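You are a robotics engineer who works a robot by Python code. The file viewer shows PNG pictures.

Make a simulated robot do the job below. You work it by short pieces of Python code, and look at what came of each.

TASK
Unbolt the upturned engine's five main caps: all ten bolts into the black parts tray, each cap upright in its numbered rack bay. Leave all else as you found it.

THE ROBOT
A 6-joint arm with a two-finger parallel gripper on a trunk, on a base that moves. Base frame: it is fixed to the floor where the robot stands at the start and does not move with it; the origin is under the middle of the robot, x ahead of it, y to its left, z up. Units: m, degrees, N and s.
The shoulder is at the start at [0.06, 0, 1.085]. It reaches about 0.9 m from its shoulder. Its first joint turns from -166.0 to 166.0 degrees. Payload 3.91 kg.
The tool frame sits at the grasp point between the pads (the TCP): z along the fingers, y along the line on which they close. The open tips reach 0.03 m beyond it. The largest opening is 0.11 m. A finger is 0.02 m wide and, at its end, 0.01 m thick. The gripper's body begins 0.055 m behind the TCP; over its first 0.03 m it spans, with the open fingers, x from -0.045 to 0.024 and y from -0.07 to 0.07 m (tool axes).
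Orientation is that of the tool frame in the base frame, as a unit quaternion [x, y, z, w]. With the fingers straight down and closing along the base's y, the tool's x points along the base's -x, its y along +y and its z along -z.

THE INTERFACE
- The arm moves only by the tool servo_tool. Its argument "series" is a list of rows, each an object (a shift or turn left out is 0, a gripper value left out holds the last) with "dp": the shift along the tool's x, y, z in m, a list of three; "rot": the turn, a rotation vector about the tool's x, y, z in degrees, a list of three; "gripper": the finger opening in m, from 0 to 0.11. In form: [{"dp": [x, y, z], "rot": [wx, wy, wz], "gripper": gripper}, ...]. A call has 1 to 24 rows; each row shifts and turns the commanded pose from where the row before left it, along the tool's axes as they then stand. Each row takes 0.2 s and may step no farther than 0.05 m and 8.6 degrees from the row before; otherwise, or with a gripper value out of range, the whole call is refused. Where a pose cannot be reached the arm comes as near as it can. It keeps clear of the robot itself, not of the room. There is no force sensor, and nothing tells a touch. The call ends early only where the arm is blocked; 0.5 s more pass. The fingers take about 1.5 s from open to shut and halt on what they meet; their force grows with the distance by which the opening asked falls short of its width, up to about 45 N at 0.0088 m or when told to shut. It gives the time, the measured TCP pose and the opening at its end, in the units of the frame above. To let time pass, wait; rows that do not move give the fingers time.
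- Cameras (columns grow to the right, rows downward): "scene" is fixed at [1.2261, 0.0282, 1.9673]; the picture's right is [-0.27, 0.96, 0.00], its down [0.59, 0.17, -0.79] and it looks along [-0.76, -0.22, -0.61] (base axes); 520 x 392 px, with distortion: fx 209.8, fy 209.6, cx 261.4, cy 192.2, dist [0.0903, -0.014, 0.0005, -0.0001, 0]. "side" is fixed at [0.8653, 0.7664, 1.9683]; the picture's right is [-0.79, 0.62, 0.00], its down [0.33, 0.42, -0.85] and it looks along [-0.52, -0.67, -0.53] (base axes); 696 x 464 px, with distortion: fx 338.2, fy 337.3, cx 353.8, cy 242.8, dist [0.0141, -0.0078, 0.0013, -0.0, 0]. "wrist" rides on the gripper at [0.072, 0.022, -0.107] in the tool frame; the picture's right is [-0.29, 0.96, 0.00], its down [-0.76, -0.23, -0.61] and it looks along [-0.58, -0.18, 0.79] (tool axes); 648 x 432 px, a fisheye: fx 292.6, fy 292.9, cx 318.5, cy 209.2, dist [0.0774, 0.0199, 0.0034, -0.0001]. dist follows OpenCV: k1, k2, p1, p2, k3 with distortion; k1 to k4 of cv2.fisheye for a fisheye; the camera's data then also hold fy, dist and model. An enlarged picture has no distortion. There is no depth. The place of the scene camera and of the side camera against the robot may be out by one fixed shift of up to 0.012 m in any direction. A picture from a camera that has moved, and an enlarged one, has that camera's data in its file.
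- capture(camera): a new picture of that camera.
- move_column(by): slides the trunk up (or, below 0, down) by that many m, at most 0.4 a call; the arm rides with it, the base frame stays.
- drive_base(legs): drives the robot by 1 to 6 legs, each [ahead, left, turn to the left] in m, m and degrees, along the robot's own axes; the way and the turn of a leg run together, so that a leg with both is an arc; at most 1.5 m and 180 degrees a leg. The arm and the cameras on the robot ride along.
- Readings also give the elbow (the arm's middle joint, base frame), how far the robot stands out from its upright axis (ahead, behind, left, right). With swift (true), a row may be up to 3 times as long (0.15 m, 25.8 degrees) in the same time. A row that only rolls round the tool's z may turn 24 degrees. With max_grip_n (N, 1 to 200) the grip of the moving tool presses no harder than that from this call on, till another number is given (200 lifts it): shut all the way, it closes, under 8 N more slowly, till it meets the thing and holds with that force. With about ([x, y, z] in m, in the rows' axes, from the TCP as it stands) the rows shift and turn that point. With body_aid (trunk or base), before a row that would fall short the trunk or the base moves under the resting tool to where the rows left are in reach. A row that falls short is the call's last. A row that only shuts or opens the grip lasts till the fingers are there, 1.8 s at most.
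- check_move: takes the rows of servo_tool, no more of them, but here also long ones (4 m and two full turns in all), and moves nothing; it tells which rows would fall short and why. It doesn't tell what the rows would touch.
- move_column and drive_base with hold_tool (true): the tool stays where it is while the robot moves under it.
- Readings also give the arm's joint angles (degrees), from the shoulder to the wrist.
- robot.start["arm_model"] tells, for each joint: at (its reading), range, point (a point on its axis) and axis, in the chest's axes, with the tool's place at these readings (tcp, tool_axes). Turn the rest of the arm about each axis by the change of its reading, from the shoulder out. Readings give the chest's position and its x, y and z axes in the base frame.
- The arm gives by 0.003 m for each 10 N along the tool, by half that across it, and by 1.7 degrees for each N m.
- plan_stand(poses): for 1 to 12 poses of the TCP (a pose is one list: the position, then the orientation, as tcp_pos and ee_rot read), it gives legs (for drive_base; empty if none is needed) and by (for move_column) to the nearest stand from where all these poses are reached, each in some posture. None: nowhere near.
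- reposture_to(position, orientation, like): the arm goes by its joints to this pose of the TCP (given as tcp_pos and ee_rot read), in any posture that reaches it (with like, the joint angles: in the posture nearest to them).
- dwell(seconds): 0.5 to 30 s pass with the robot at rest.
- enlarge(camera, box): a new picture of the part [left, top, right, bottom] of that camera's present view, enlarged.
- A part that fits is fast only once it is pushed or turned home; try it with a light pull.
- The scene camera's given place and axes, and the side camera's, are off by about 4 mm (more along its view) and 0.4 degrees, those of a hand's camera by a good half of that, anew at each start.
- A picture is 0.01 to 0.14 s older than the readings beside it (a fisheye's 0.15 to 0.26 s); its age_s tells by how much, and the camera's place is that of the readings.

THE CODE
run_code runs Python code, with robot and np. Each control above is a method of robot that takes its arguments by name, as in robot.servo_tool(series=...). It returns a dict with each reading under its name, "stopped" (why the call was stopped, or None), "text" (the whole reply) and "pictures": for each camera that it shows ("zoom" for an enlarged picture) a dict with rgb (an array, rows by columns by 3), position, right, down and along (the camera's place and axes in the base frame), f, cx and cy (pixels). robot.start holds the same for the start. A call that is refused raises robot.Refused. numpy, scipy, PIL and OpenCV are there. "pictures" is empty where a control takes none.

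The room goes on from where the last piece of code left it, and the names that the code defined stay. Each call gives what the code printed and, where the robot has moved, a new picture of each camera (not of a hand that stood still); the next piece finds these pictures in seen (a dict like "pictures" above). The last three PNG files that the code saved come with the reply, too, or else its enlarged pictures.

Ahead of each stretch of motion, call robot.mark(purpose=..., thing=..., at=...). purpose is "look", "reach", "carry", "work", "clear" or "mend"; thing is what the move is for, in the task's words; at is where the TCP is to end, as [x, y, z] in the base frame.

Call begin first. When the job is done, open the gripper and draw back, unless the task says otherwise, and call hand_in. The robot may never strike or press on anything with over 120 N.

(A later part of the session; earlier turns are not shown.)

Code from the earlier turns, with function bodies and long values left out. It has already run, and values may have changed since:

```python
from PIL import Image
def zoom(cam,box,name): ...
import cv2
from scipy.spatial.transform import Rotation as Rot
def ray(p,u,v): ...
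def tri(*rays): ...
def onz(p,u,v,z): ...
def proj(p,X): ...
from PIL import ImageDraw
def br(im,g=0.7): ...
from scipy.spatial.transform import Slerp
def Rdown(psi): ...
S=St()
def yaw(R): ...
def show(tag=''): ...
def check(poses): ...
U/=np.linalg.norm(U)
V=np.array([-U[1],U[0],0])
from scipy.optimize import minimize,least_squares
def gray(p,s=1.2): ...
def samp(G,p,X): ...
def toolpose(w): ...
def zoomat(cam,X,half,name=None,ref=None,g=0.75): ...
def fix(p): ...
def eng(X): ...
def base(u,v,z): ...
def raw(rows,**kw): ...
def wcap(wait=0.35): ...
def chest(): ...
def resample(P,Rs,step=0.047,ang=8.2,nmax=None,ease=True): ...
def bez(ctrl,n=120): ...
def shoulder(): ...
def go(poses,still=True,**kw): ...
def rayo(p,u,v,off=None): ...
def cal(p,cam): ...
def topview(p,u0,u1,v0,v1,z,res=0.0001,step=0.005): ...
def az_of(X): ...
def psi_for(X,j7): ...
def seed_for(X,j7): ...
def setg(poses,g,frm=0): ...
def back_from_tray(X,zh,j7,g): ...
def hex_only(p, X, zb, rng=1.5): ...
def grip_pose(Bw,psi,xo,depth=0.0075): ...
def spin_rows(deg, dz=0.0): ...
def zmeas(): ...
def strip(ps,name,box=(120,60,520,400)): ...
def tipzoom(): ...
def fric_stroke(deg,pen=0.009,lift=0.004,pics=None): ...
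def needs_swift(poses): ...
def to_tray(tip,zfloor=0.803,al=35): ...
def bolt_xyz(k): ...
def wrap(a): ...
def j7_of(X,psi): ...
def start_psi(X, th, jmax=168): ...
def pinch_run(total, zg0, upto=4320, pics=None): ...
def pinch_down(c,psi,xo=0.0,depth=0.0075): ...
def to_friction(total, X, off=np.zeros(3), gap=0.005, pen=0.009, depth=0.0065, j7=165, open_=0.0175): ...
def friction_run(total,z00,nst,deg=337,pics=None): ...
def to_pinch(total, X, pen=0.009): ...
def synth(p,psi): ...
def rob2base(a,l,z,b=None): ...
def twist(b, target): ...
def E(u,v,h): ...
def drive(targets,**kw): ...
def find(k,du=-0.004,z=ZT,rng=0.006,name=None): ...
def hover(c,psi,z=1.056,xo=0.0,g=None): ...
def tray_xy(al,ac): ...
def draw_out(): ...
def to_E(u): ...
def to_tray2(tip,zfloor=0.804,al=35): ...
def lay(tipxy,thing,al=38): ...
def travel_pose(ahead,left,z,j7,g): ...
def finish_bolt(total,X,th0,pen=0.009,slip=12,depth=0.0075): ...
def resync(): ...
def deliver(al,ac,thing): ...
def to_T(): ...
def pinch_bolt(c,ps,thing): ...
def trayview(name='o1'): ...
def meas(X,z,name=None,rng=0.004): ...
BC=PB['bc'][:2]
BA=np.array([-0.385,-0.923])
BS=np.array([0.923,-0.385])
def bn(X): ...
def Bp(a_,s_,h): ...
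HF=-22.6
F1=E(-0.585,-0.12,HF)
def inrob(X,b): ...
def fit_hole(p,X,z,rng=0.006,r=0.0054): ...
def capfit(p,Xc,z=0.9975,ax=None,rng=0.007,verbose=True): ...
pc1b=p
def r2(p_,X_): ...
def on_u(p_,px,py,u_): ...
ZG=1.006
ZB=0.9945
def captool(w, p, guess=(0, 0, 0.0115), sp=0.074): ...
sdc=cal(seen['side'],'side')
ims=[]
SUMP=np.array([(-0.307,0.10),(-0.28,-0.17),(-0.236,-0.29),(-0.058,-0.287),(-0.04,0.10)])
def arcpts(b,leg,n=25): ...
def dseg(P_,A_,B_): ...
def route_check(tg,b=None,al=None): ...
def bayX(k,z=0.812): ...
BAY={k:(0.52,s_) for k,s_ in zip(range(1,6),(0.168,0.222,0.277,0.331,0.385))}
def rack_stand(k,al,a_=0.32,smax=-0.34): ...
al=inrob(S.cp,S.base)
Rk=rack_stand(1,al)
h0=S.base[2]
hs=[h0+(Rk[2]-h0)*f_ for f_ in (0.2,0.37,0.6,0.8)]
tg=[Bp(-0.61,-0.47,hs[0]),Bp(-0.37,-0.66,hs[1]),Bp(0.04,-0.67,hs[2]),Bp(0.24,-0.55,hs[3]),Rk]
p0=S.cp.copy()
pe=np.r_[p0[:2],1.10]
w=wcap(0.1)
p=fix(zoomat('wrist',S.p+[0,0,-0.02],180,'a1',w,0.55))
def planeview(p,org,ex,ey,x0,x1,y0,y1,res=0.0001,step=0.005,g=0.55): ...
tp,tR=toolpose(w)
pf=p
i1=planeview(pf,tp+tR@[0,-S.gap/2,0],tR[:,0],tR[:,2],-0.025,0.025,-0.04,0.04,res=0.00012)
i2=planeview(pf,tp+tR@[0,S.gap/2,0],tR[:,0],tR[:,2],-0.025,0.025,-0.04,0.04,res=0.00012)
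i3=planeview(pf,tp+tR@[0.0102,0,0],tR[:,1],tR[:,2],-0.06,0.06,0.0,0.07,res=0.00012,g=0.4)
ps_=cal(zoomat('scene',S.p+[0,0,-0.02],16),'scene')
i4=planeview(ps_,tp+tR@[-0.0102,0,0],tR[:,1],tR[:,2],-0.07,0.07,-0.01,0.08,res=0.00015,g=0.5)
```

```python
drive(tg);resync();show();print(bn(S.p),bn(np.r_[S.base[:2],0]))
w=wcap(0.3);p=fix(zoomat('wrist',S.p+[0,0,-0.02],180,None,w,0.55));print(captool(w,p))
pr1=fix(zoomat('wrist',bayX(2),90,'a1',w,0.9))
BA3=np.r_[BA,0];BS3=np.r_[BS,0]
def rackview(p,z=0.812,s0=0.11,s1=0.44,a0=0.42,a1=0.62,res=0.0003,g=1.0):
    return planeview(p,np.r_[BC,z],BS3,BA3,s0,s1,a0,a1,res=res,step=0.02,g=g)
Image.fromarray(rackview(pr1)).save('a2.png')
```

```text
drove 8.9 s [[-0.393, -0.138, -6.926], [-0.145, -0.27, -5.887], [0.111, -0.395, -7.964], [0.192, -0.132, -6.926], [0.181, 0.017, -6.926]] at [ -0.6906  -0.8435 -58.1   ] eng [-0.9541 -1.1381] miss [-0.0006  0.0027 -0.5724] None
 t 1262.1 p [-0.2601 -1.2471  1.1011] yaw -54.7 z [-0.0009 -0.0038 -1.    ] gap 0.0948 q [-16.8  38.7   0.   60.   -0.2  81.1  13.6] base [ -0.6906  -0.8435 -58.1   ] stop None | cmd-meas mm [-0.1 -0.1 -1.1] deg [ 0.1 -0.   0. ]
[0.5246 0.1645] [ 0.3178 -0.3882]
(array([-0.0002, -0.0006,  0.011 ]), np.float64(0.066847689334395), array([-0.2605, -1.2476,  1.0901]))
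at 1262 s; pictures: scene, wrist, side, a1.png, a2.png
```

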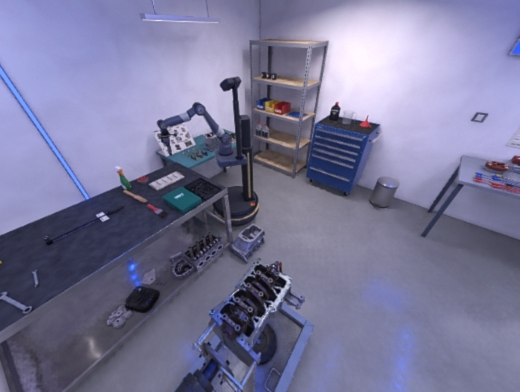

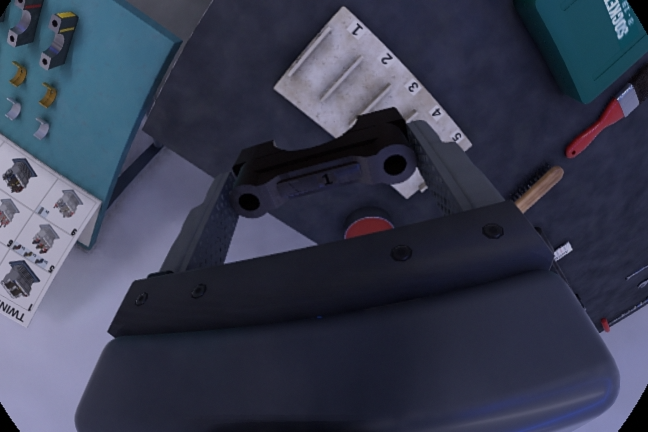

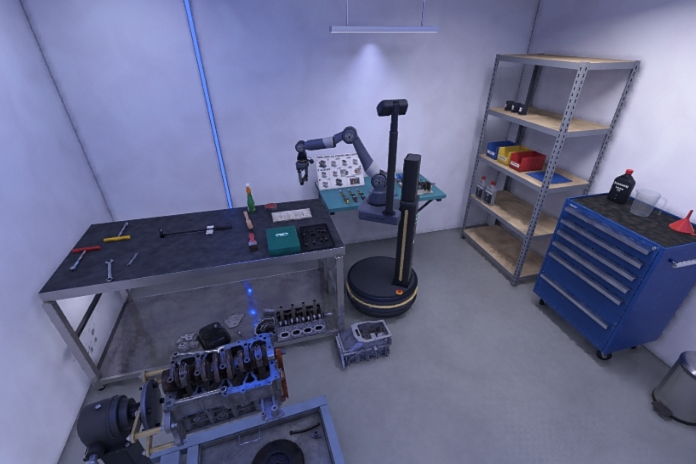

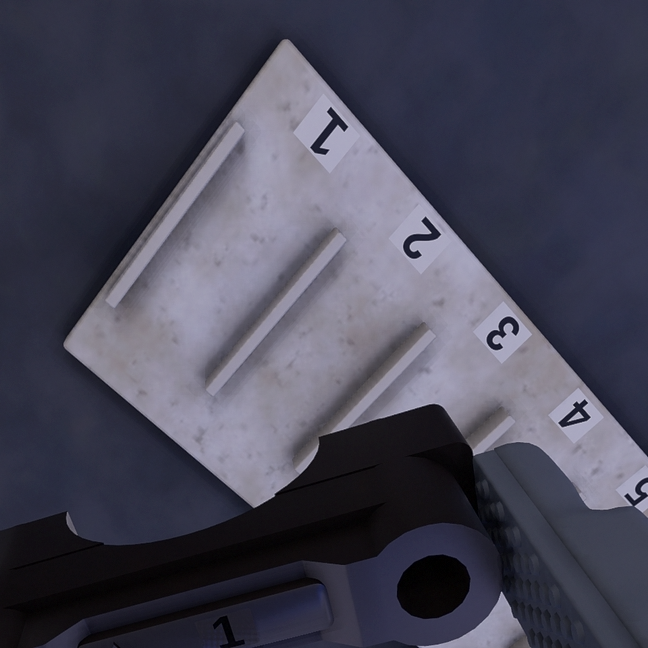

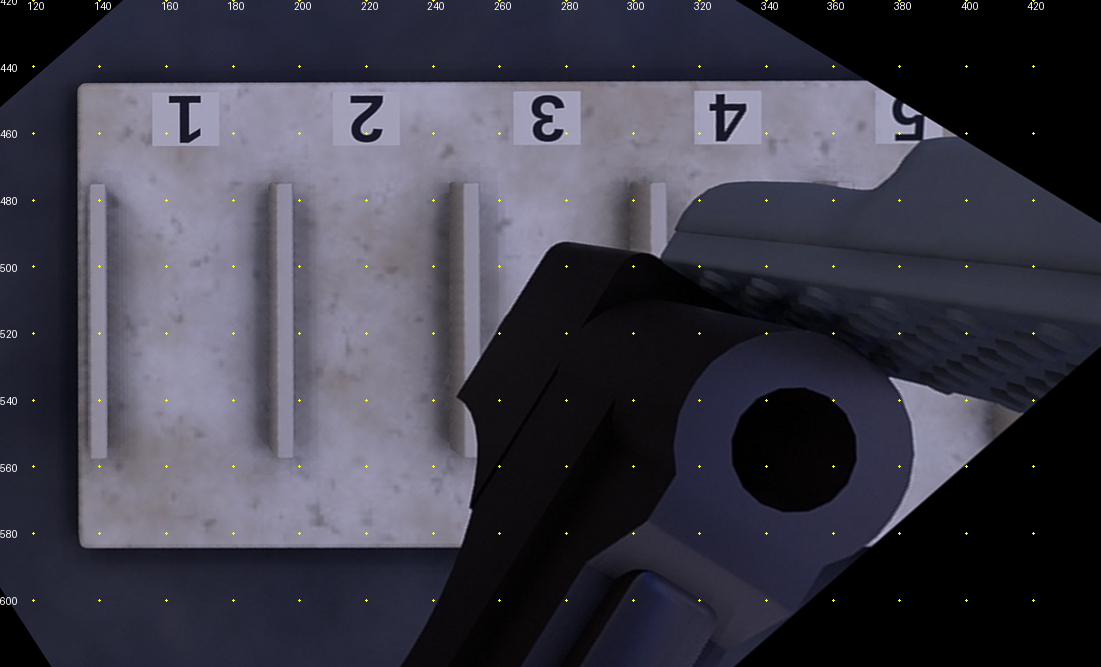

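```python
BAY={k:(0.5145,0.1655+0.0542*(k-1)) for k in range(1,6)}
PSR=np.degrees(np.arctan2(BS[1],BS[0]))+0.27
def to_hover(X_,psi,z,g=None,step=0.04):
    R_=Rdown(psi);pe=np.r_[X_[:2],z];pm=np.r_[X_[:2],max(z+0.03,S.cp[2]-0.05)]
    ts=np.linspace(0,1,60);P_=bez([S.cp,pm,pe],60);sl=Slerp([0,1],Rot.from_matrix([S.cR,R_]))
    poses=resample(list(P_),[sl(min(1,t_*1.15)).as_matrix() for t_ in ts],step=step,ang=8.2)
    return setg(poses,g) if g is not None else poses
robot.mark(purpose='carry',thing='main cap 1',at=[float(x) for x in bayX(1,0.868)])
poses=to_hover(bayX(1),PSR,0.915);print(len(poses),check(poses))
go(poses);show();print(bn(S.p))
w=wcap(0.2);p=fix(zoomat('wrist',S.p+[0,0,-0.02],180,None,w,0.55));print(captool(w,p))
pr2=fix(zoomat('wrist',bayX(1)-0.01*BS3,150,'a1',w,0.9))
Image.fromarray(rackview(pr2,s0=0.11,s1=0.30,res=0.00025)).save('a2.png')
```

```text
7 every row is in reach
 t 1264.1 p [-0.2547 -1.24    0.9143] yaw -22.4 z [ 0.0012 -0.0043 -1.    ] gap 0.0948 q [-17.8  52.    0.   71.8  -0.3  56.  -17.6] base [ -0.6905  -0.8436 -58.1   ] stop None | cmd-meas mm [-0.6  1.8  0.7] deg [0.2 0.1 0. ]
[0.516  0.1668]
(array([-0.0002, -0.0006,  0.011 ]), np.float64(0.034211618107036657), array([-0.2549, -1.2409,  0.9026]))
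at 1264 s; pictures: scene, wrist, side, a1.png, a2.png
```

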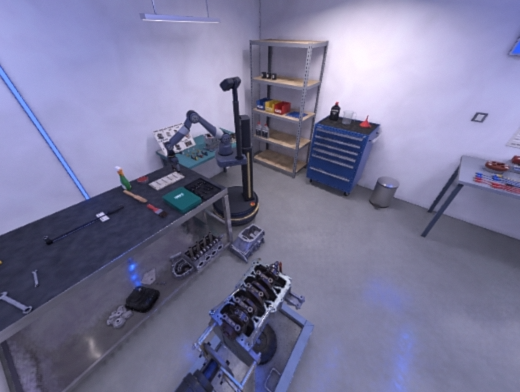

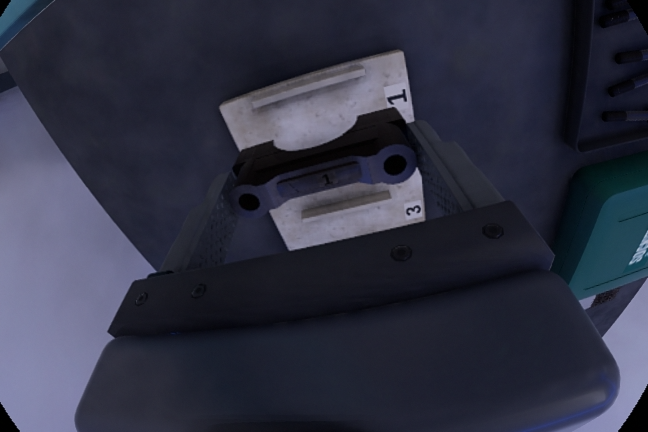

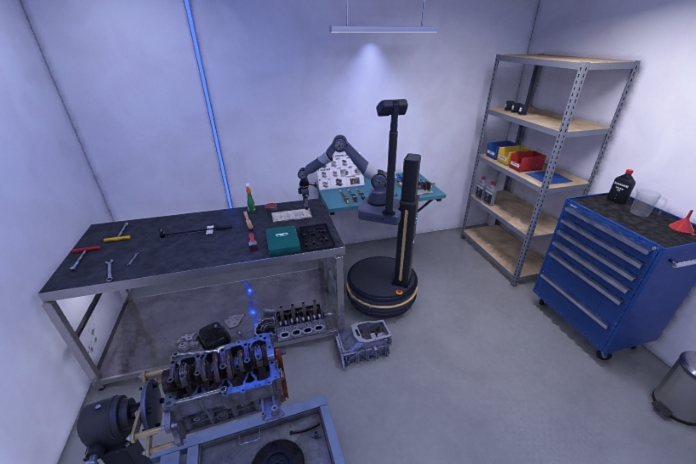

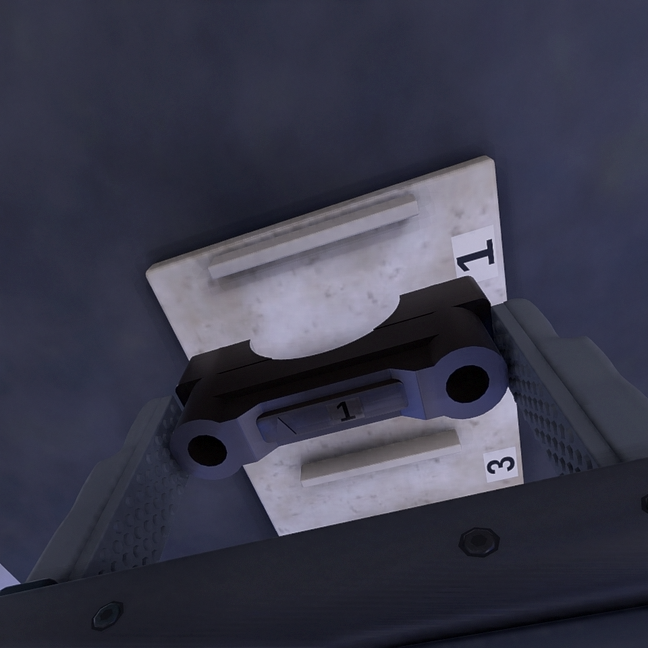

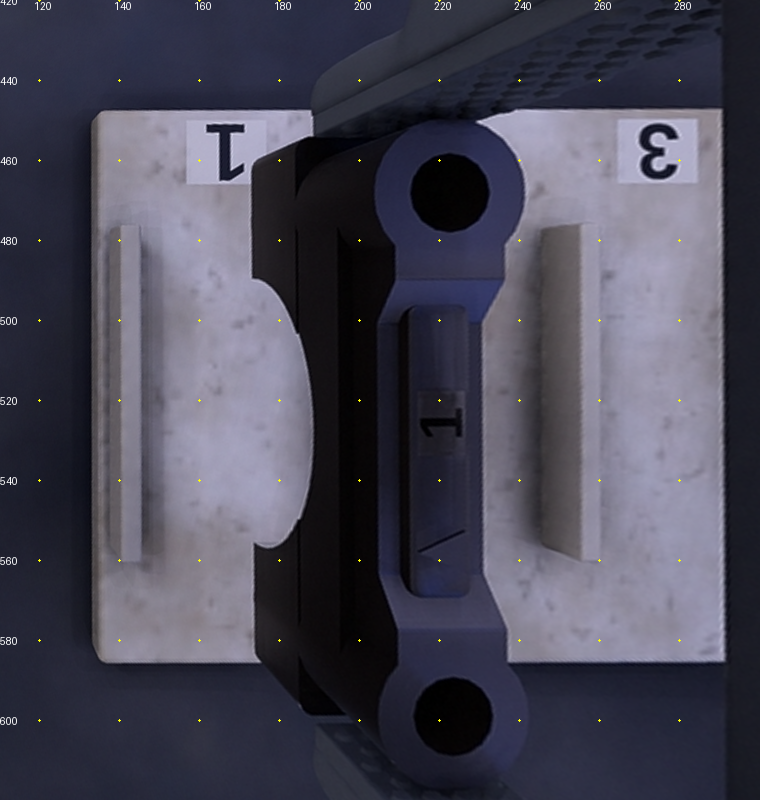

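```python
def rackfit(p,k,z0=0.809,W=0.140,srange=None,verbose=True):
    # long edges of the plate give height, a-centre and yaw; the near short edge gives s
    G=gray(p,1.0);org=np.r_[BC,z0];out=[]
    ss=np.arange(*srange,0.002)
    H_,W_=p['rgb'].shape[:2]
    for a0,sg in ((0.4455,1),(0.5855,-1)):
        aa=np.arange(a0-0.012,a0+0.012,0.0001);pts=[]
        for s_ in ss:
            X_=org+s_*BS3+aa[:,None]*BA3;uv=proj(p,X_)
            if (uv<2).any() or (uv[:,0]>W_-3).any() or (uv[:,1]>H_-3).any(): continue
            pr=np.exp(samp(G,p,X_));gr=sg*np.gradient(pr);i=gr.argmax()
            if 20<i<len(aa)-20 and pr[i+sg*15]>1.6*pr[i-sg*15] and pr[i+sg*15]>90: pts.append((s_,aa[i]))
        out.append(np.array(pts))
    sm=BAY[k][1]
    def f(v): return np.r_[out[0][:,1]-v[0]-v[2]*(out[0][:,0]-sm),out[1][:,1]-v[1]-v[2]*(out[1][:,0]-sm)]*1e3
    x0=[np.median(out[0][:,1]),np.median(out[1][:,1]),0]
    r_=least_squares(f,x0,loss='cauchy',f_scale=0.15,x_scale=[1e-3,1e-3,1e-2]);v=r_.x
    o_=np.array(p['position']);kk=W/(v[1]-v[0]);Xc=o_+(org+sm*BS3+(v[0]+v[1])/2*BA3-o_)*kk
    if verbose: print('n',len(out[0]),len(out[1]),'inl',(np.abs(r_.fun)<0.3).sum(),'a %.4f z %.4f yaw %.2f'%(bn(Xc)[0],Xc[2],-np.degrees(v[2])))
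    return bn(Xc)[0],Xc[2],-np.degrees(v[2])
rackfit(pr1,1,srange=(0.14,0.36));ra,rz,ry=rackfit(pr2,1,srange=(0.14,0.29))
tp,tR=toolpose(w);print('tool above rack',tp[2]-rz,bn(tp))
FOOT=0.0555
def lower(dxy,dz,press=0.002):
    p0=S.cp.copy();pe=p0+np.r_[dxy,-dz-press];pm=pe+[0,0,0.008]
    poses=resample(list(bez([p0,np.r_[pe[:2],p0[2]-0.012],pm],20)),[S.cR]*20,step=0.016,ease=False)
    poses+=[(pe+[0,0,h_],S.cR,None) for h_ in (0.0045,0.002,0)]
    go(poses);show()
dxy=(ra-bn(tp)[0])*BA+(0.1677-bn(tp)[1])*BS;print(dxy)
lower(dxy,tp[2]-rz-FOOT)
print('z',zmeas(),'cmd',S.cp[2])
w=wcap(0.1);p=fix(zoomat('wrist',S.p+[0,0,-0.03],180,'a1',w,0.7));print(captool(w,p))
zoomat('side',S.p+[0,0,-0.04],14,'a2');zoomat('scene',S.p+[0,0,-0.04],12,'a3')
```

```text
n 105 56 inl 148 a 0.5148 z 0.8097 yaw 0.18
n 53 43 inl 87 a 0.5169 z 0.8084 yaw 0.14
tool above rack 0.10512451534462086 [0.5162 0.1668]
[ 0.0006 -0.0011]
 t 1265.6 p [-0.2536 -1.2389  0.8665] yaw -22.4 z [ 0.0012 -0.0043 -1.    ] gap 0.0948 q [-17.8  57.3   0.   71.8  -0.2  50.6 -17.6] base [ -0.6905  -0.8436 -58.1   ] stop None | cmd-meas mm [-1.2 -0.4 -3.1] deg [0.2 0.1 0. ]
z 0.8659766348312607 cmd 0.8633754846553792
(array([-0.0002, -0.0006,  0.0111]), np.float64(-0.02915178523514328), array([-0.253 , -1.2416,  0.8544]))
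at 1266 s; pictures: scene, wrist, side, a1.png, a2.png, a3.png
```

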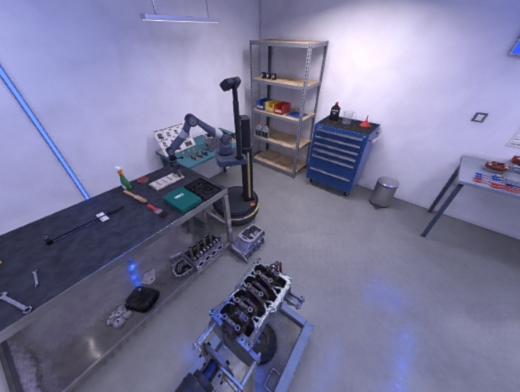

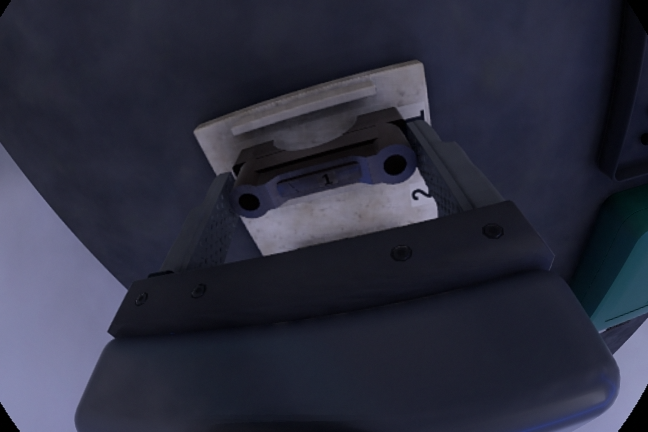

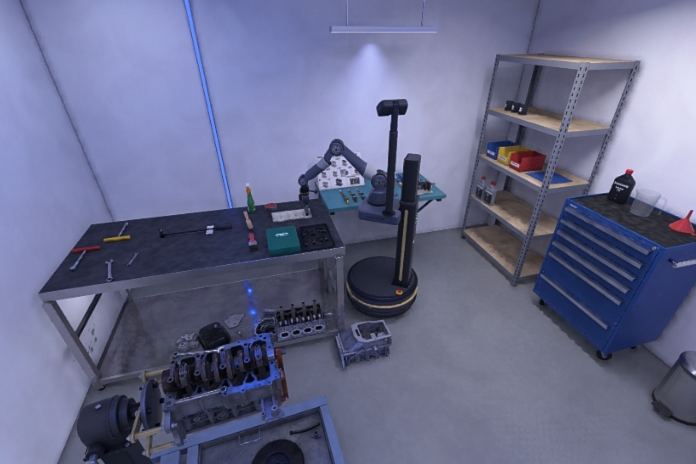

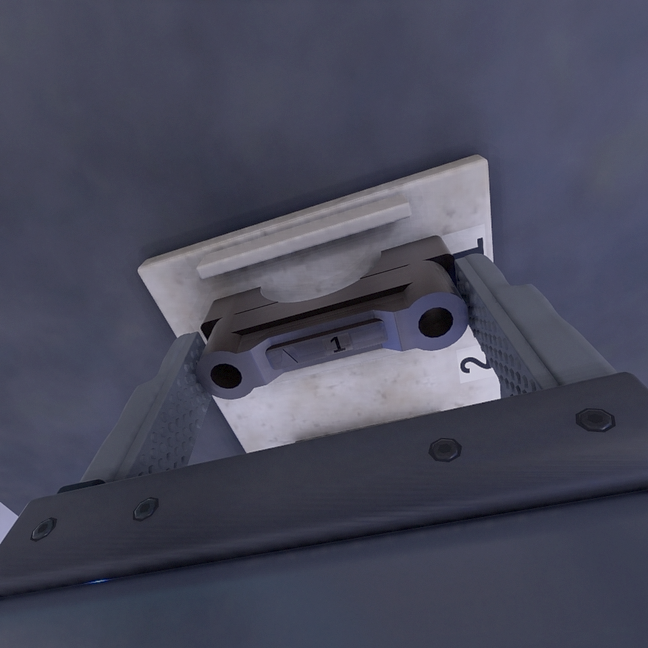

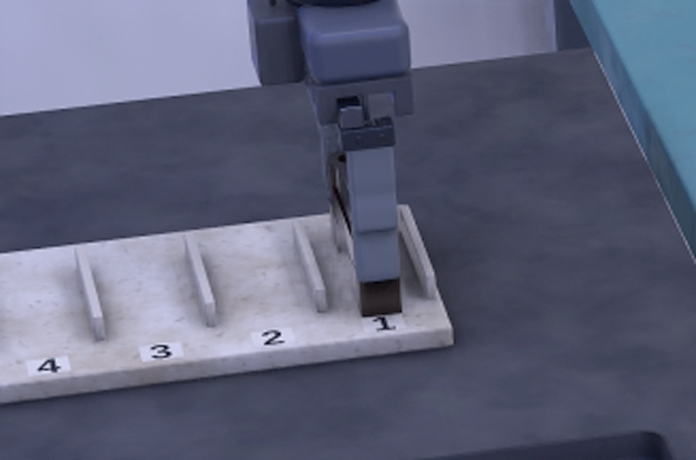

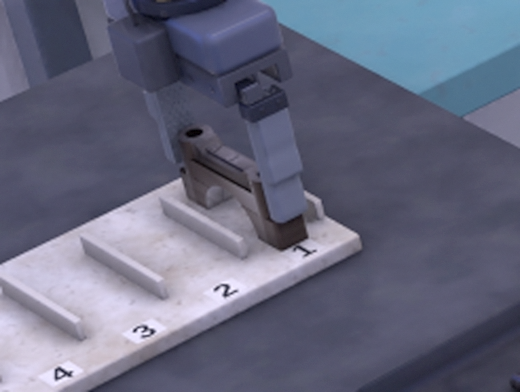

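```python
ra_,rz_,_=rackfit(p,1,srange=(0.14,0.24));print('tool above rack',toolpose(w)[0][2]-rz_)
def leave_rack(al,j7,z=1.10):
    Xt=rob2base(al[0],al[1],z);Re=Rdown(psi_for(Xt,j7));p0=S.cp.copy()
    p1=p0+[0,0,0.04]
    P_=np.vstack([np.linspace(p0,p1,10)[:-1],bez([p1,p1+[0,0,0.12],Xt],50)]);sl=Slerp([0,1],Rot.from_matrix([S.cR,Re]))
    Rs=[S.cR]*9+[sl(t_).as_matrix() for t_ in np.linspace(0,1,50)]
    return resample(list(P_),Rs,step=0.045,ang=8.2)
def j7_at(al,h,psi=-19.4): return wrap(h+np.degrees(np.arctan2(al[1],al[0]-0.06))-psi)
al2=inrob(base(0.0797,0,0),F1)
poses=leave_rack(al2,j7_at(al2,HF));print(al2,len(poses),check(poses))
robot.mark(purpose='clear',thing='main cap 1',at=[float(x) for x in poses[-1][0]])
raw([{'gripper':0.11}]);show()
go(poses,still=False);show()
w=wcap(0.3);pr=fix(zoomat('wrist',bayX(2),100,'a1',w,0.8))
zoomat('side',bayX(2),14,'a2');zoomat('scene',bayX(2),12,'a3')
```

```text
n 28 32 inl 50 a 0.5181 z 0.8093 yaw 0.09
tool above rack 0.056196515716624096
[0.657  0.1568] 7 every row is in reach
 t 1266.2 p [-0.2538 -1.2406  0.8641] yaw -22.4 z [-0.0008 -0.0039 -1.    ] gap 0.1095 q [-17.8  57.5   0.   71.8  -0.3  50.5 -17.5] base [ -0.6905  -0.8436 -58.1   ] stop None | cmd-meas mm [-1.   1.3 -0.7] deg [ 0.2 -0.   0. ]
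 t 1268.2 p [-0.2085 -1.3171  1.1015] yaw -54.8 z [ 0.  0. -1.] gap 0.1095 q [-14.8  54.7   0.   32.3   0.   93.   11.6] base [ -0.6905  -0.8436 -58.1   ] stop None | cmd-meas mm [-1.7 -1.4 -1.5] deg [-0.  -0.   0.1]
at 1268 s; pictures: scene, wrist, side, a1.png, a2.png, a3.png
```

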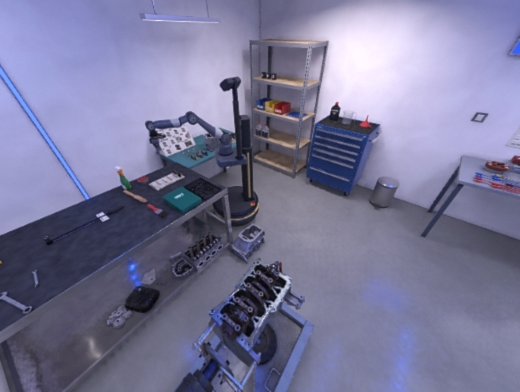

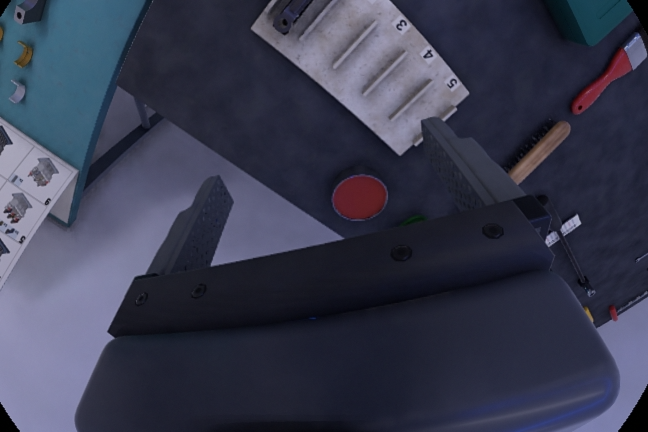

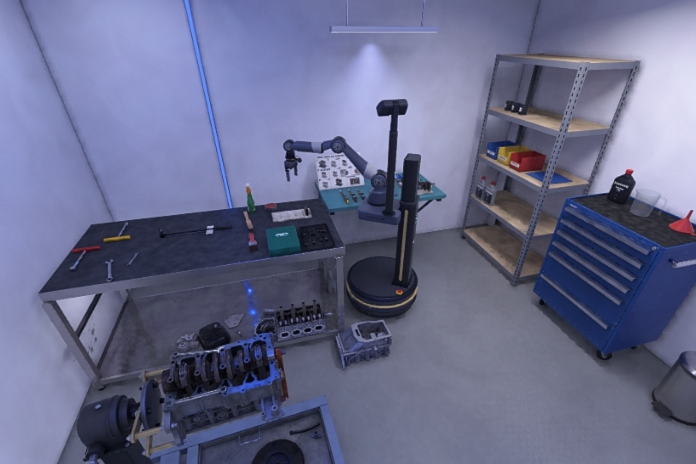

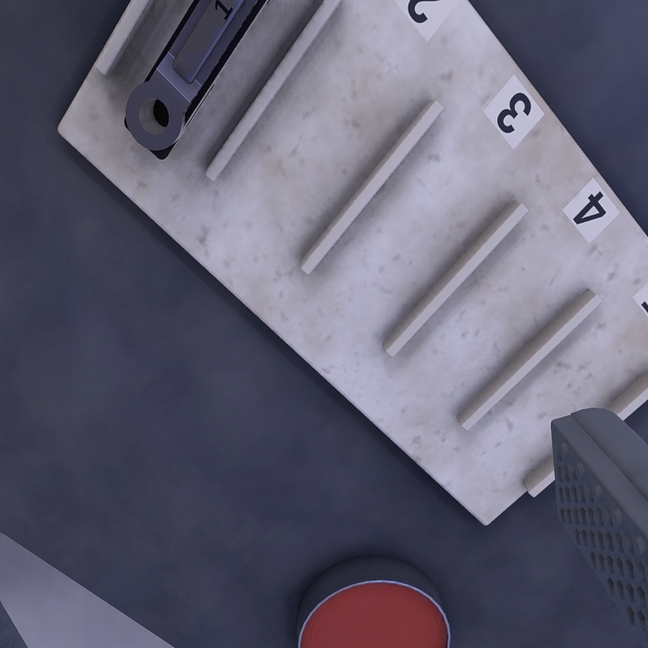

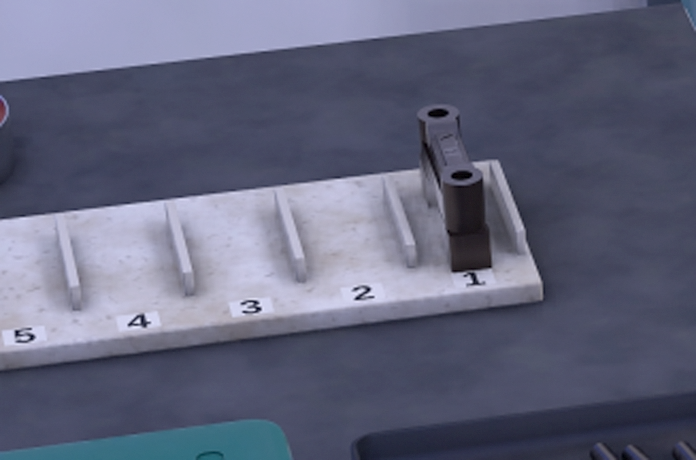

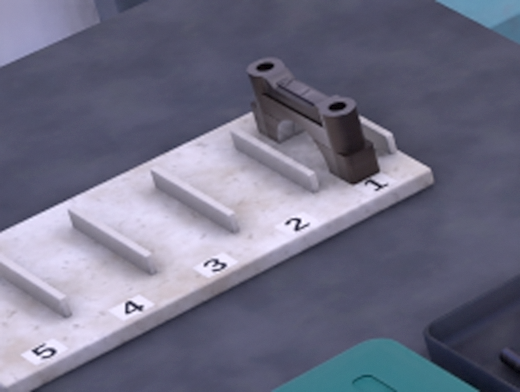

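```python
Image.fromarray(rackview(pr,z=0.809,s0=0.12,s1=0.44)).save('a3.png')
h0=S.base[2];hs=[h0+(HF-h0)*f_ for f_ in (0.2,0.4,0.63,0.8)]
tg=[Bp(0.24,-0.55,hs[0]),Bp(0.04,-0.67,hs[1]),Bp(-0.37,-0.66,hs[2]),Bp(-0.61,-0.47,hs[3]),F1]
route_check(tg)
robot.mark(purpose='reach',thing='main cap 2',at=[float(x) for x in base(0.0797,0,ZG)])
drive(tg);resync();show();print(eng(S.p))
w=wcap(0.3);p=fix(zoomat('wrist',base(0.0797,0,ZB),110,'a1',w,0.6));pca=p
Image.fromarray(topview(p,0.04,0.12,-0.07,0.07,ZB,res=0.00015,step=0.01)).save('a2.png')
print(capfit(p,base(0.0797,0,ZB),ZB)[:2])
```

```text
len 1.54 sump 0.367 stand 0.334 hand max a 0.571 max s 0.580
[[0.57, 0.24], [0.49, 0.17], [0.41, 0.1], [0.28, 0.06], [0.14, 0.0], [-0.08, 0.01], [-0.33, 0.02], [-0.49, 0.09], [-0.65, 0.18], [-0.74, 0.33], [-0.84, 0.52]]
drove 8.8 s [[-0.179, -0.02, 7.1], [-0.193, 0.131, 7.1], [-0.112, 0.395, 8.165], [0.145, 0.27, 6.035], [0.386, 0.133, 7.1]] at [ -0.0175  -0.0026 -22.2   ] eng [-0.5987 -0.1213] miss [-0.0134  0.0033  0.4   ] None
 t 1277.0 p [ 0.6497 -0.1085  1.1006] yaw -19.0 z [-0.0006  0.0003 -1.    ] gap 0.1095 q [-14.8  54.5   0.   32.6   0.   92.8  11.6] base [ -0.0175  -0.0026 -22.2   ] stop None | cmd-meas mm [ 1.   0.2 -0.6] deg [-0.  -0.1 -0. ]
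[0.0658 0.0005 1.1006]
centre [ 77.9964  -0.4608 994.5   ] spacing 73.24 psi -19.40 r [np.float64(5.62), np.float64(5.65)] res [np.float64(0.066), np.float64(0.089)] sc [np.float64(1.0), np.float64(1.0)]
(array([ 0.6609, -0.1134,  0.9945]), np.float64(-19.40095587325702))
at 1277 s; pictures: scene, wrist, side, a3.png, a1.png, a2.png
```

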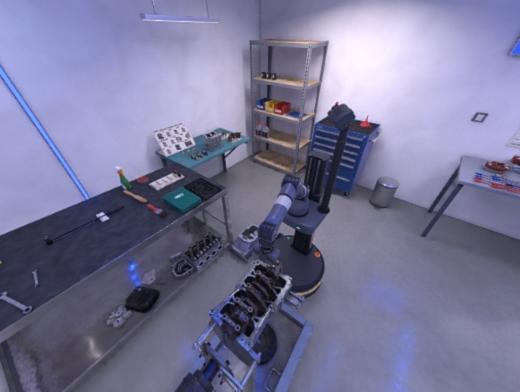

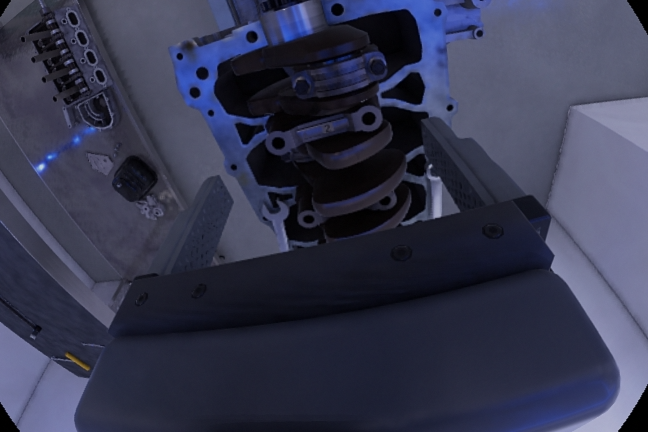

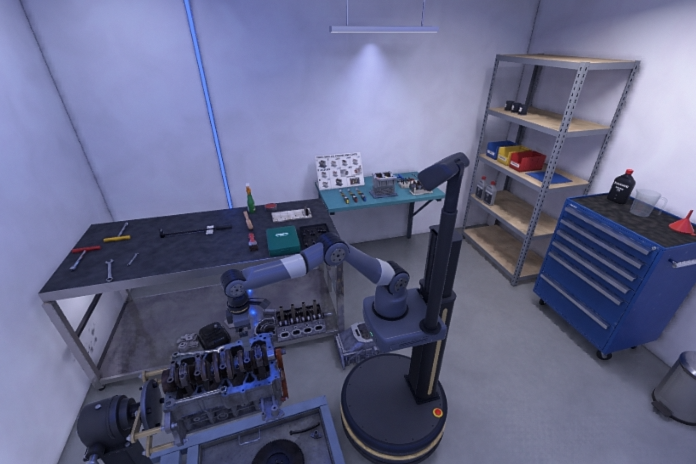

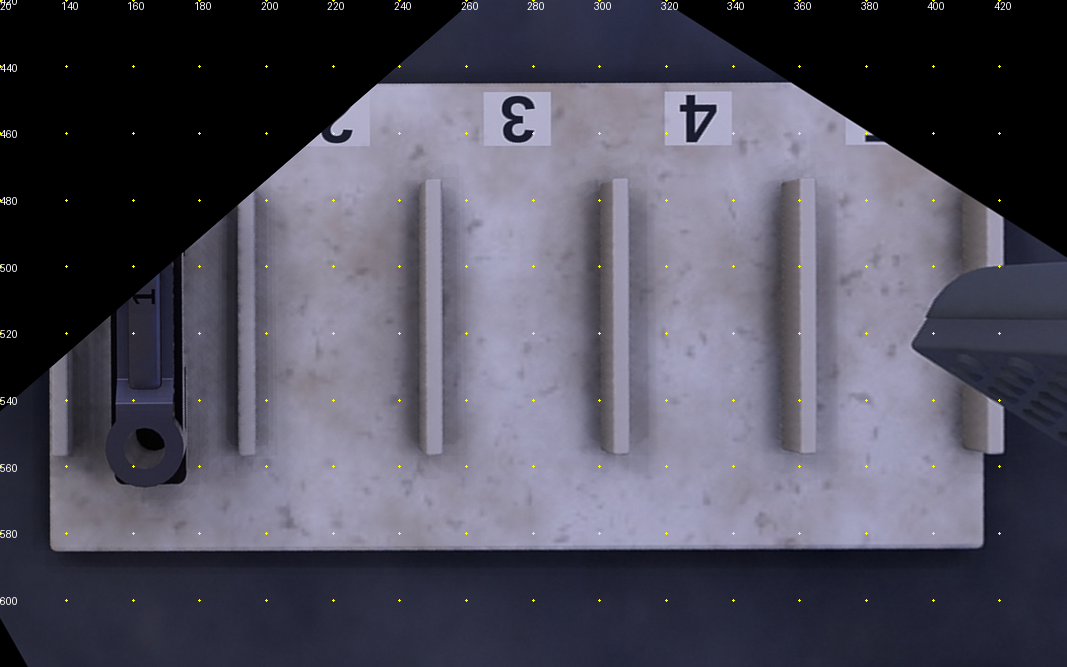

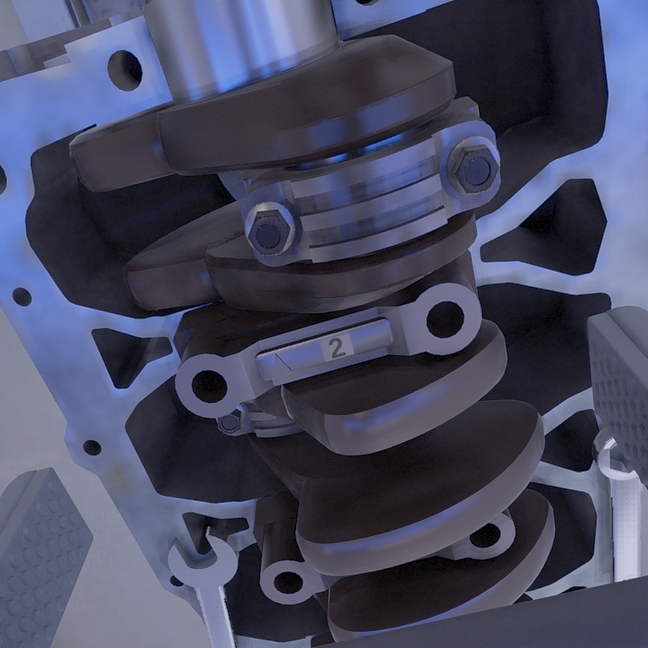

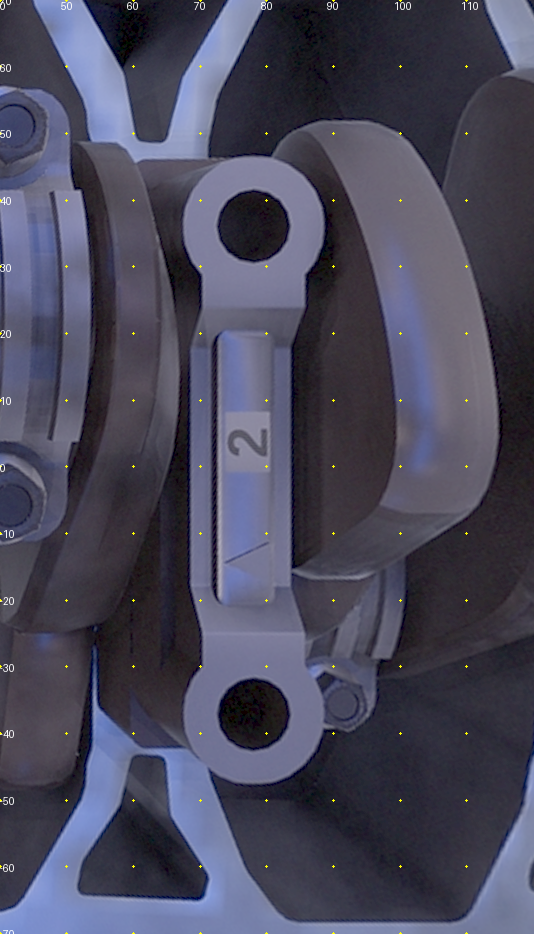

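```python
BAY={k:(0.515,0.1657+0.0547*(k-1)) for k in range(1,6)}
def capmeas(w,p,Xg,ax=None):
    c_,ps_,A_,B_=capfit(p,np.r_[Xg[:2],ZB],ZB,ax)
    o_=np.array(p['position']);c3=o_+(c_-o_)*0.074/np.linalg.norm(A_-B_)
    tp,tR=toolpose(w);print('  cap',np.round(eng(c3)*1e3,1),'tool frame',np.round(tR.T@(c3-tp)*1e3,1),'dpsi %.2f'%wrap(ps_-yaw(tR)),'tilt',np.round(tR[:2,2],4))
    return c3,ps_
def come_over(w,p,Xg):
    c3,ps_=capmeas(w,p,Xg);tp,tR=toolpose(w)
    hover(c3,ps_-(yaw(tR)-yaw(S.cR))*0.5,z=1.052);show()
    w=wcap(0.1);p=fix(zoomat('wrist',c3,140,'a1',w,0.55));c4,ps4=capmeas(w,p,c3)
    return w,p,c4,ps4
def come_down(w,c4,du=0.0):
    tp,tR=toolpose(w);t_=tR.T@(c4-tp)
    # lateral miss of the finger line at the cap's top, in the base frame
    off=(tR@np.array([t_[0],t_[1],0]))[:2]+tR[:2,2]*(t_[2]-0.02)*0+du*U[:2]
    off=(c4-(tp+tR[:,2]*0.02))[:2]+du*U[:2]
    print('  shift',np.round([off@U[:2]*1e3,off@V[:2]*1e3],1))
    tgt=np.r_[S.cp[:2]+off,ZG];P_=bez([S.cp,np.r_[tgt[:2],S.cp[2]-0.012],tgt],30)
    go(resample(list(P_),[S.cR]*30,step=0.016));show()
    w=wcap(0.1);p=fix(zoomat('wrist',c4,180,'a2',w,0.5));ct=captool(w,p);print('  in tool',np.round(ct[0]*1e3,1),ct[1])
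    return w,p,ct
w,p,c4,ps4=come_over(w,pca,base(0.078,0,ZB))
if np.linalg.norm((c4-S.p)[:2])<0.0035: w,p,ct=come_down(w,c4,du=-0.0005)
```

```text
centre [ 77.9934  -0.4643 994.5   ] spacing 73.24 psi -19.39 r [np.float64(5.62), np.float64(5.64)] res [np.float64(0.066), np.float64(0.09)] sc [np.float64(1.0), np.float64(1.0)]
  cap [ 78.9  -0.7 992.3] tool frame [-13.2  -1.3 108.3] dpsi -0.41 tilt [-0.0006  0.0003]
 t 1278.1 p [ 0.6627 -0.1135  1.0532] yaw -19.7 z [ 0.  0. -1.] gap 0.1095 q [-14.4  58.4   0.   33.7   0.   87.9  11.7] base [ -0.0176  -0.0026 -22.2   ] stop None | cmd-meas mm [-0.  -0.2 -1.2] deg [-0.   0.   0.3]
centre [ 79.9819  -0.7844 994.5   ] spacing 73.85 psi -19.34 r [np.float64(5.67), np.float64(5.68)] res [np.float64(0.074), np.float64(0.086)] sc [np.float64(1.0), np.float64(0.99)]
  cap [ 80.1  -0.8 994.2] tool frame [-0.7  0.7 58.9] dpsi 0.14 tilt [-0.0034 -0.0005]
  shift [0.1 0.6]
 t 1279.3 p [ 0.6619 -0.1137  1.0084] yaw -19.7 z [ 0.  0. -1.] gap 0.1095 q [-14.5  60.2   0.   38.1   0.   81.7  11.8] base [ -0.0176  -0.0026 -22.2   ] stop None | cmd-meas mm [ 1.   0.5 -2.4] deg [-0.   0.   0.3]
  in tool [-0.8  0.5 12.4] 0.1367531242909763
at 1279 s; pictures: scene, wrist, side, a1.png, a2.png
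```

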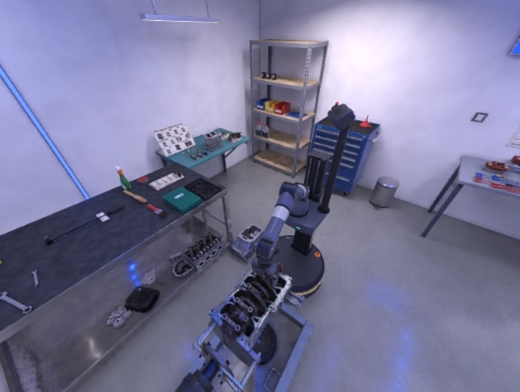

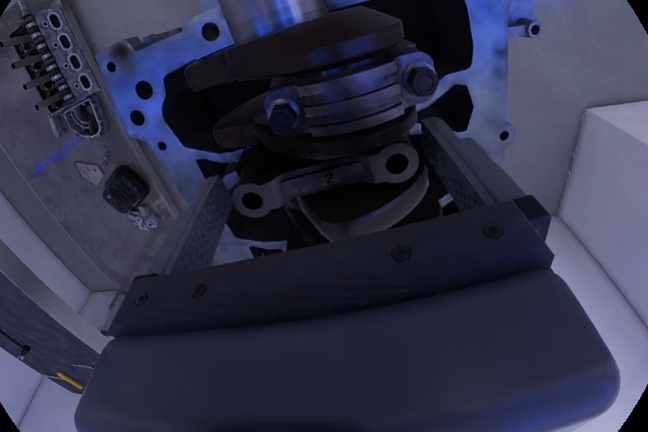

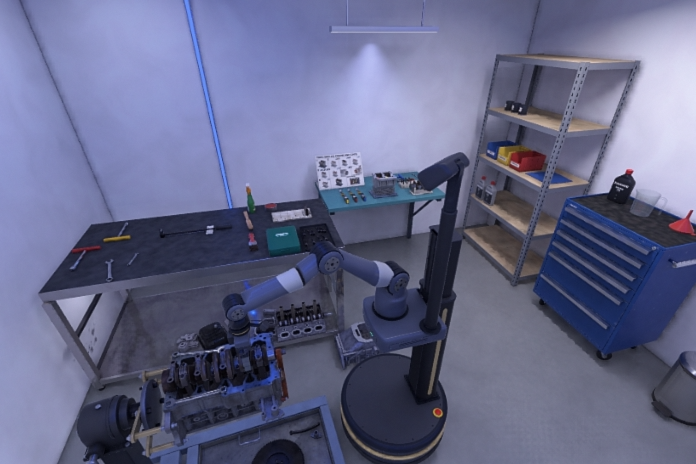

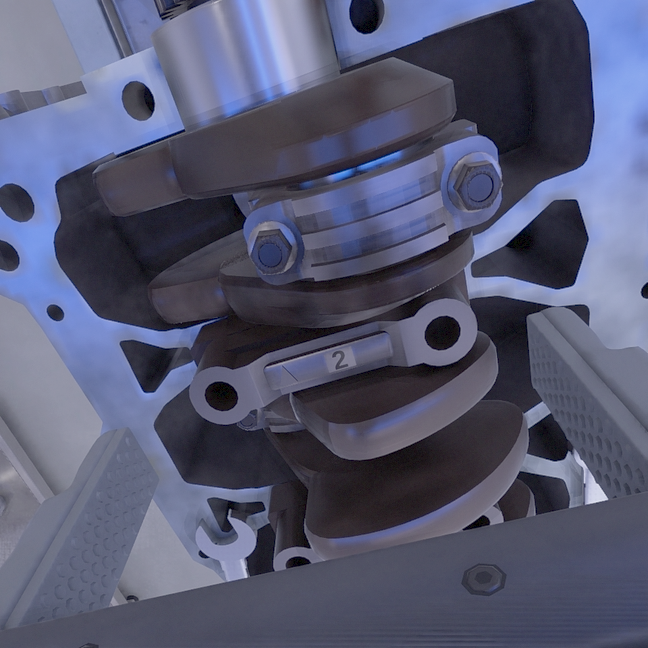

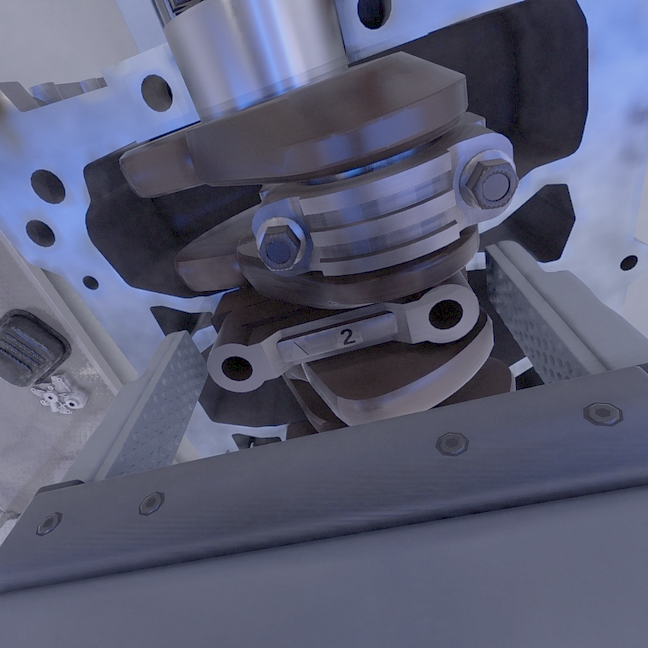

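```python
def grip_lift(k,ct0):
    raw([{'gripper':0.0}]);show()
    if not 0.092<S.gap<0.098: print('odd gap');return None
    robot.mark(purpose='carry',thing='main cap %d'%k,at=[float(x) for x in bayX(k,0.866)])
    p0=S.cp.copy()
    go([(p0+[0,0,dz],S.cR,None) for dz in (0.002,0.006,0.012,0.02)]);show()
    w=wcap(0.0);p=fix(zoomat('wrist',S.p+[0,0,-0.02],180,'a1',w,0.5));ct=captool(w,p);print('  in tool',np.round(ct[0]*1e3,1),ct[1])
    if abs(ct[0][2]-ct0[0][2])>0.003 or S.cp[2]-S.p[2]>0.0045: print('not following');return None
    go(resample([S.cp.copy(),np.r_[p0[:2],1.10]],[S.cR]*2,step=0.016));show()
    w=wcap(0.0);p=fix(zoomat('wrist',S.p+[0,0,-0.02],180,'a1',w,0.5));ct=captool(w,p);print('  in tool',np.round(ct[0]*1e3,1),ct[1])
    return ct
ct=grip_lift(2,ct)
zoomat('scene',base(0.12,0,1.0),32,'a2')
```

```text
t 1280.4 p [ 0.6619 -0.1136  1.0085] yaw -19.7 z [-0.0023 -0.0016 -1.    ] gap 0.0943 q [-14.5  60.3   0.   37.9  -0.1  81.9  11.8] base [ -0.0176  -0.0026 -22.2   ] stop None | cmd-meas mm [ 1.   0.4 -2.5] deg [ 0.1 -0.1  0.3]
 t 1281.6 p [ 0.6642 -0.1135  1.028 ] yaw -19.7 z [-0.0023 -0.0016 -1.    ] gap 0.0943 q [-14.5  59.4   0.   36.   -0.1  84.8  11.8] base [ -0.0176  -0.0026 -22.2   ] stop None | cmd-meas mm [-1.3  0.3 -2. ] deg [ 0.1 -0.1  0.3]
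  in tool [-0.2 -0.6 11.7] 0.1902163290034764
 t 1283.2 p [ 0.6635 -0.1122  1.1017] yaw -19.7 z [-0.0023 -0.0016 -1.    ] gap 0.0943 q [-14.6  57.8   0.   26.3  -0.1  96.   11.9] base [ -0.0176  -0.0026 -22.2   ] stop None | cmd-meas mm [-0.6 -1.  -1.7] deg [ 0.1 -0.1  0.3]
  in tool [-0.2 -0.6 11.7] 0.20341399224264478
at 1283 s; pictures: scene, wrist, side, a1.png, a2.png
```

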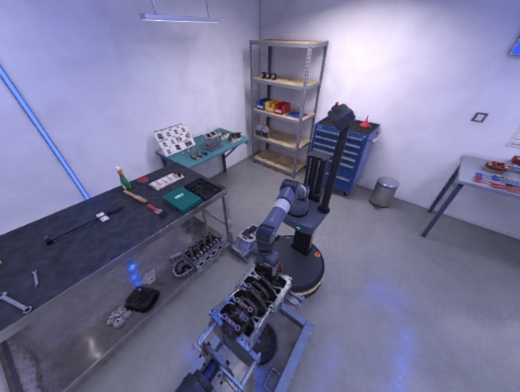

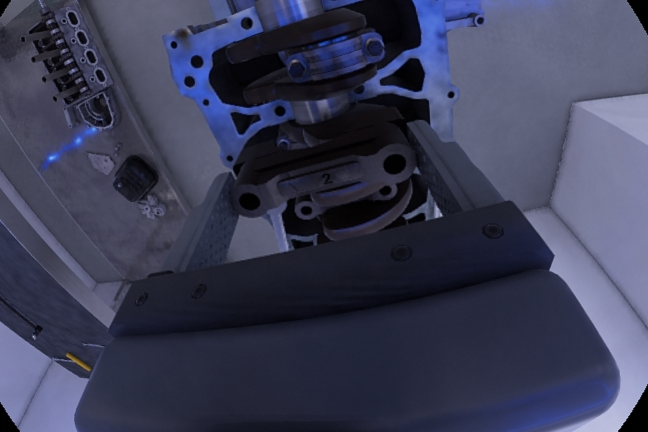

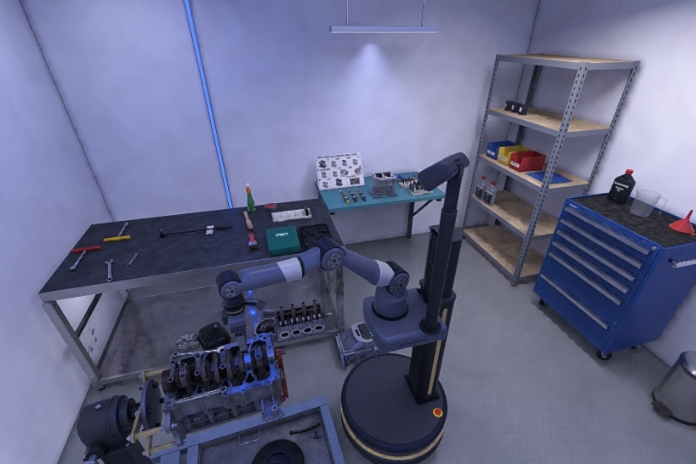

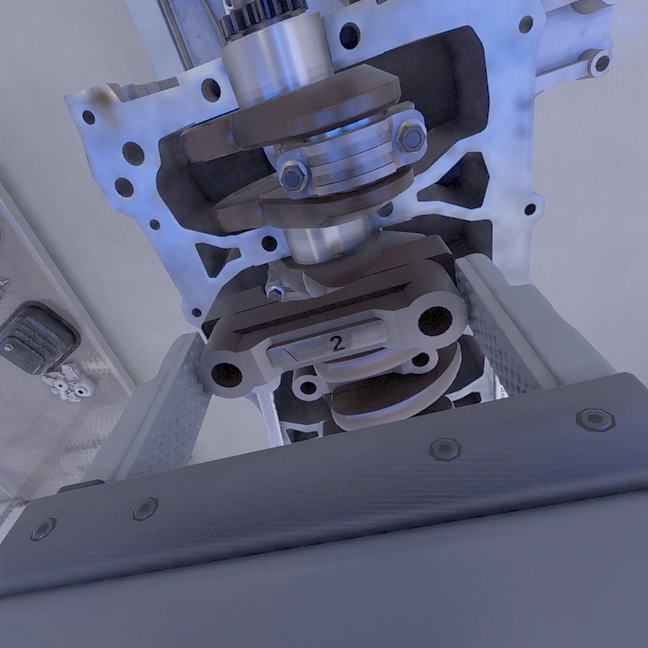

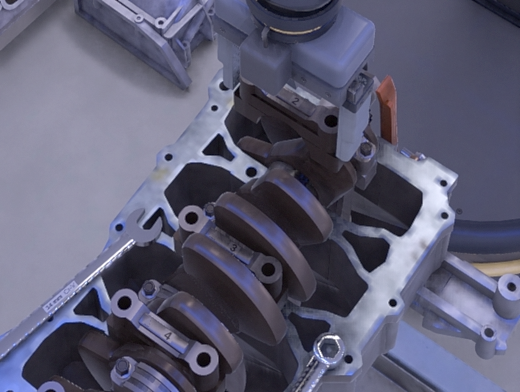

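```python
zs=[]
for a_,b_ in (((477,170),(494,185)),((266,233),(279,248))):
    X_,res_=tri(ray(pca,*a_),ray(p,*b_));print(eng(X_),res_);zs.append(X_[2])
feet=S.p[2]-ct[0][2]-0.045;print('feet',feet)
al=inrob(S.cp,S.base);Rk=rack_stand(2,al);print(al,Rk,bn(np.r_[Rk[:2],0]))
h0=S.base[2];hs=[h0+(Rk[2]-h0)*f_ for f_ in (0.2,0.37,0.6,0.8)]
tg=[Bp(-0.61,-0.47,hs[0]),Bp(-0.37,-0.66,hs[1]),Bp(0.04,-0.67,hs[2]),Bp(0.24,-0.56,hs[3]),Rk]
route_check(tg)
if feet-max(zs)>0.015:
    drive(tg);resync();show();print(bn(S.p),bn(np.r_[S.base[:2],0]))
    w=wcap(0.3);pr1=fix(zoomat('wrist',bayX(2),100,'a1',w,0.9))
    Image.fromarray(rackview(pr1,z=0.809)).save('a2.png');rackfit(pr1,2,srange=(0.14,0.36))
```

```text
[0.0345 0.0461 1.0284] [0.0006 0.0006]
[ 0.039  -0.0031  1.0088] [0.0018 0.0018]
feet 1.0441749030605592
[0.6719 0.1547] [ -0.7402  -0.8252 -52.041 ] [ 0.32  -0.441]
len 1.48 sump 0.368 stand 0.348 hand max a 0.515 max s 0.580
[[-0.88, 0.58], [-0.78, 0.4], [-0.7, 0.21], [-0.56, 0.13], [-0.41, 0.04], [-0.19, 0.03], [0.05, 0.02], [0.19, 0.06], [0.33, 0.11], [0.41, 0.15], [0.49, 0.2]]
drove 8.8 s [[-0.374, -0.124, -5.968], [-0.155, -0.264, -5.073], [0.09, -0.4, -6.863], [0.173, -0.149, -5.968], [0.142, -0.019, -5.968]] at [ -0.7478  -0.8221 -52.6   ] eng [-1.0152 -1.137 ] miss [-0.0076  0.0031 -0.559 ] None
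 t 1292.0 p [-0.2118 -1.2579  1.1012] yaw -49.8 z [-0.0014  0.0023 -1.    ] gap 0.0943 q [-14.6  57.8   0.   26.6   0.   95.6  11.9] base [ -0.7478  -0.8221 -52.6   ] stop None | cmd-meas mm [ 0.1  0.5 -1.2] deg [-0.1 -0.1 -0. ]
[0.516  0.2133] [ 0.3201 -0.4492]
n 99 79 inl 165 a 0.5161 z 0.8070 yaw 0.11
at 1292 s; pictures: scene, wrist, side, a1.png, a2.png
```

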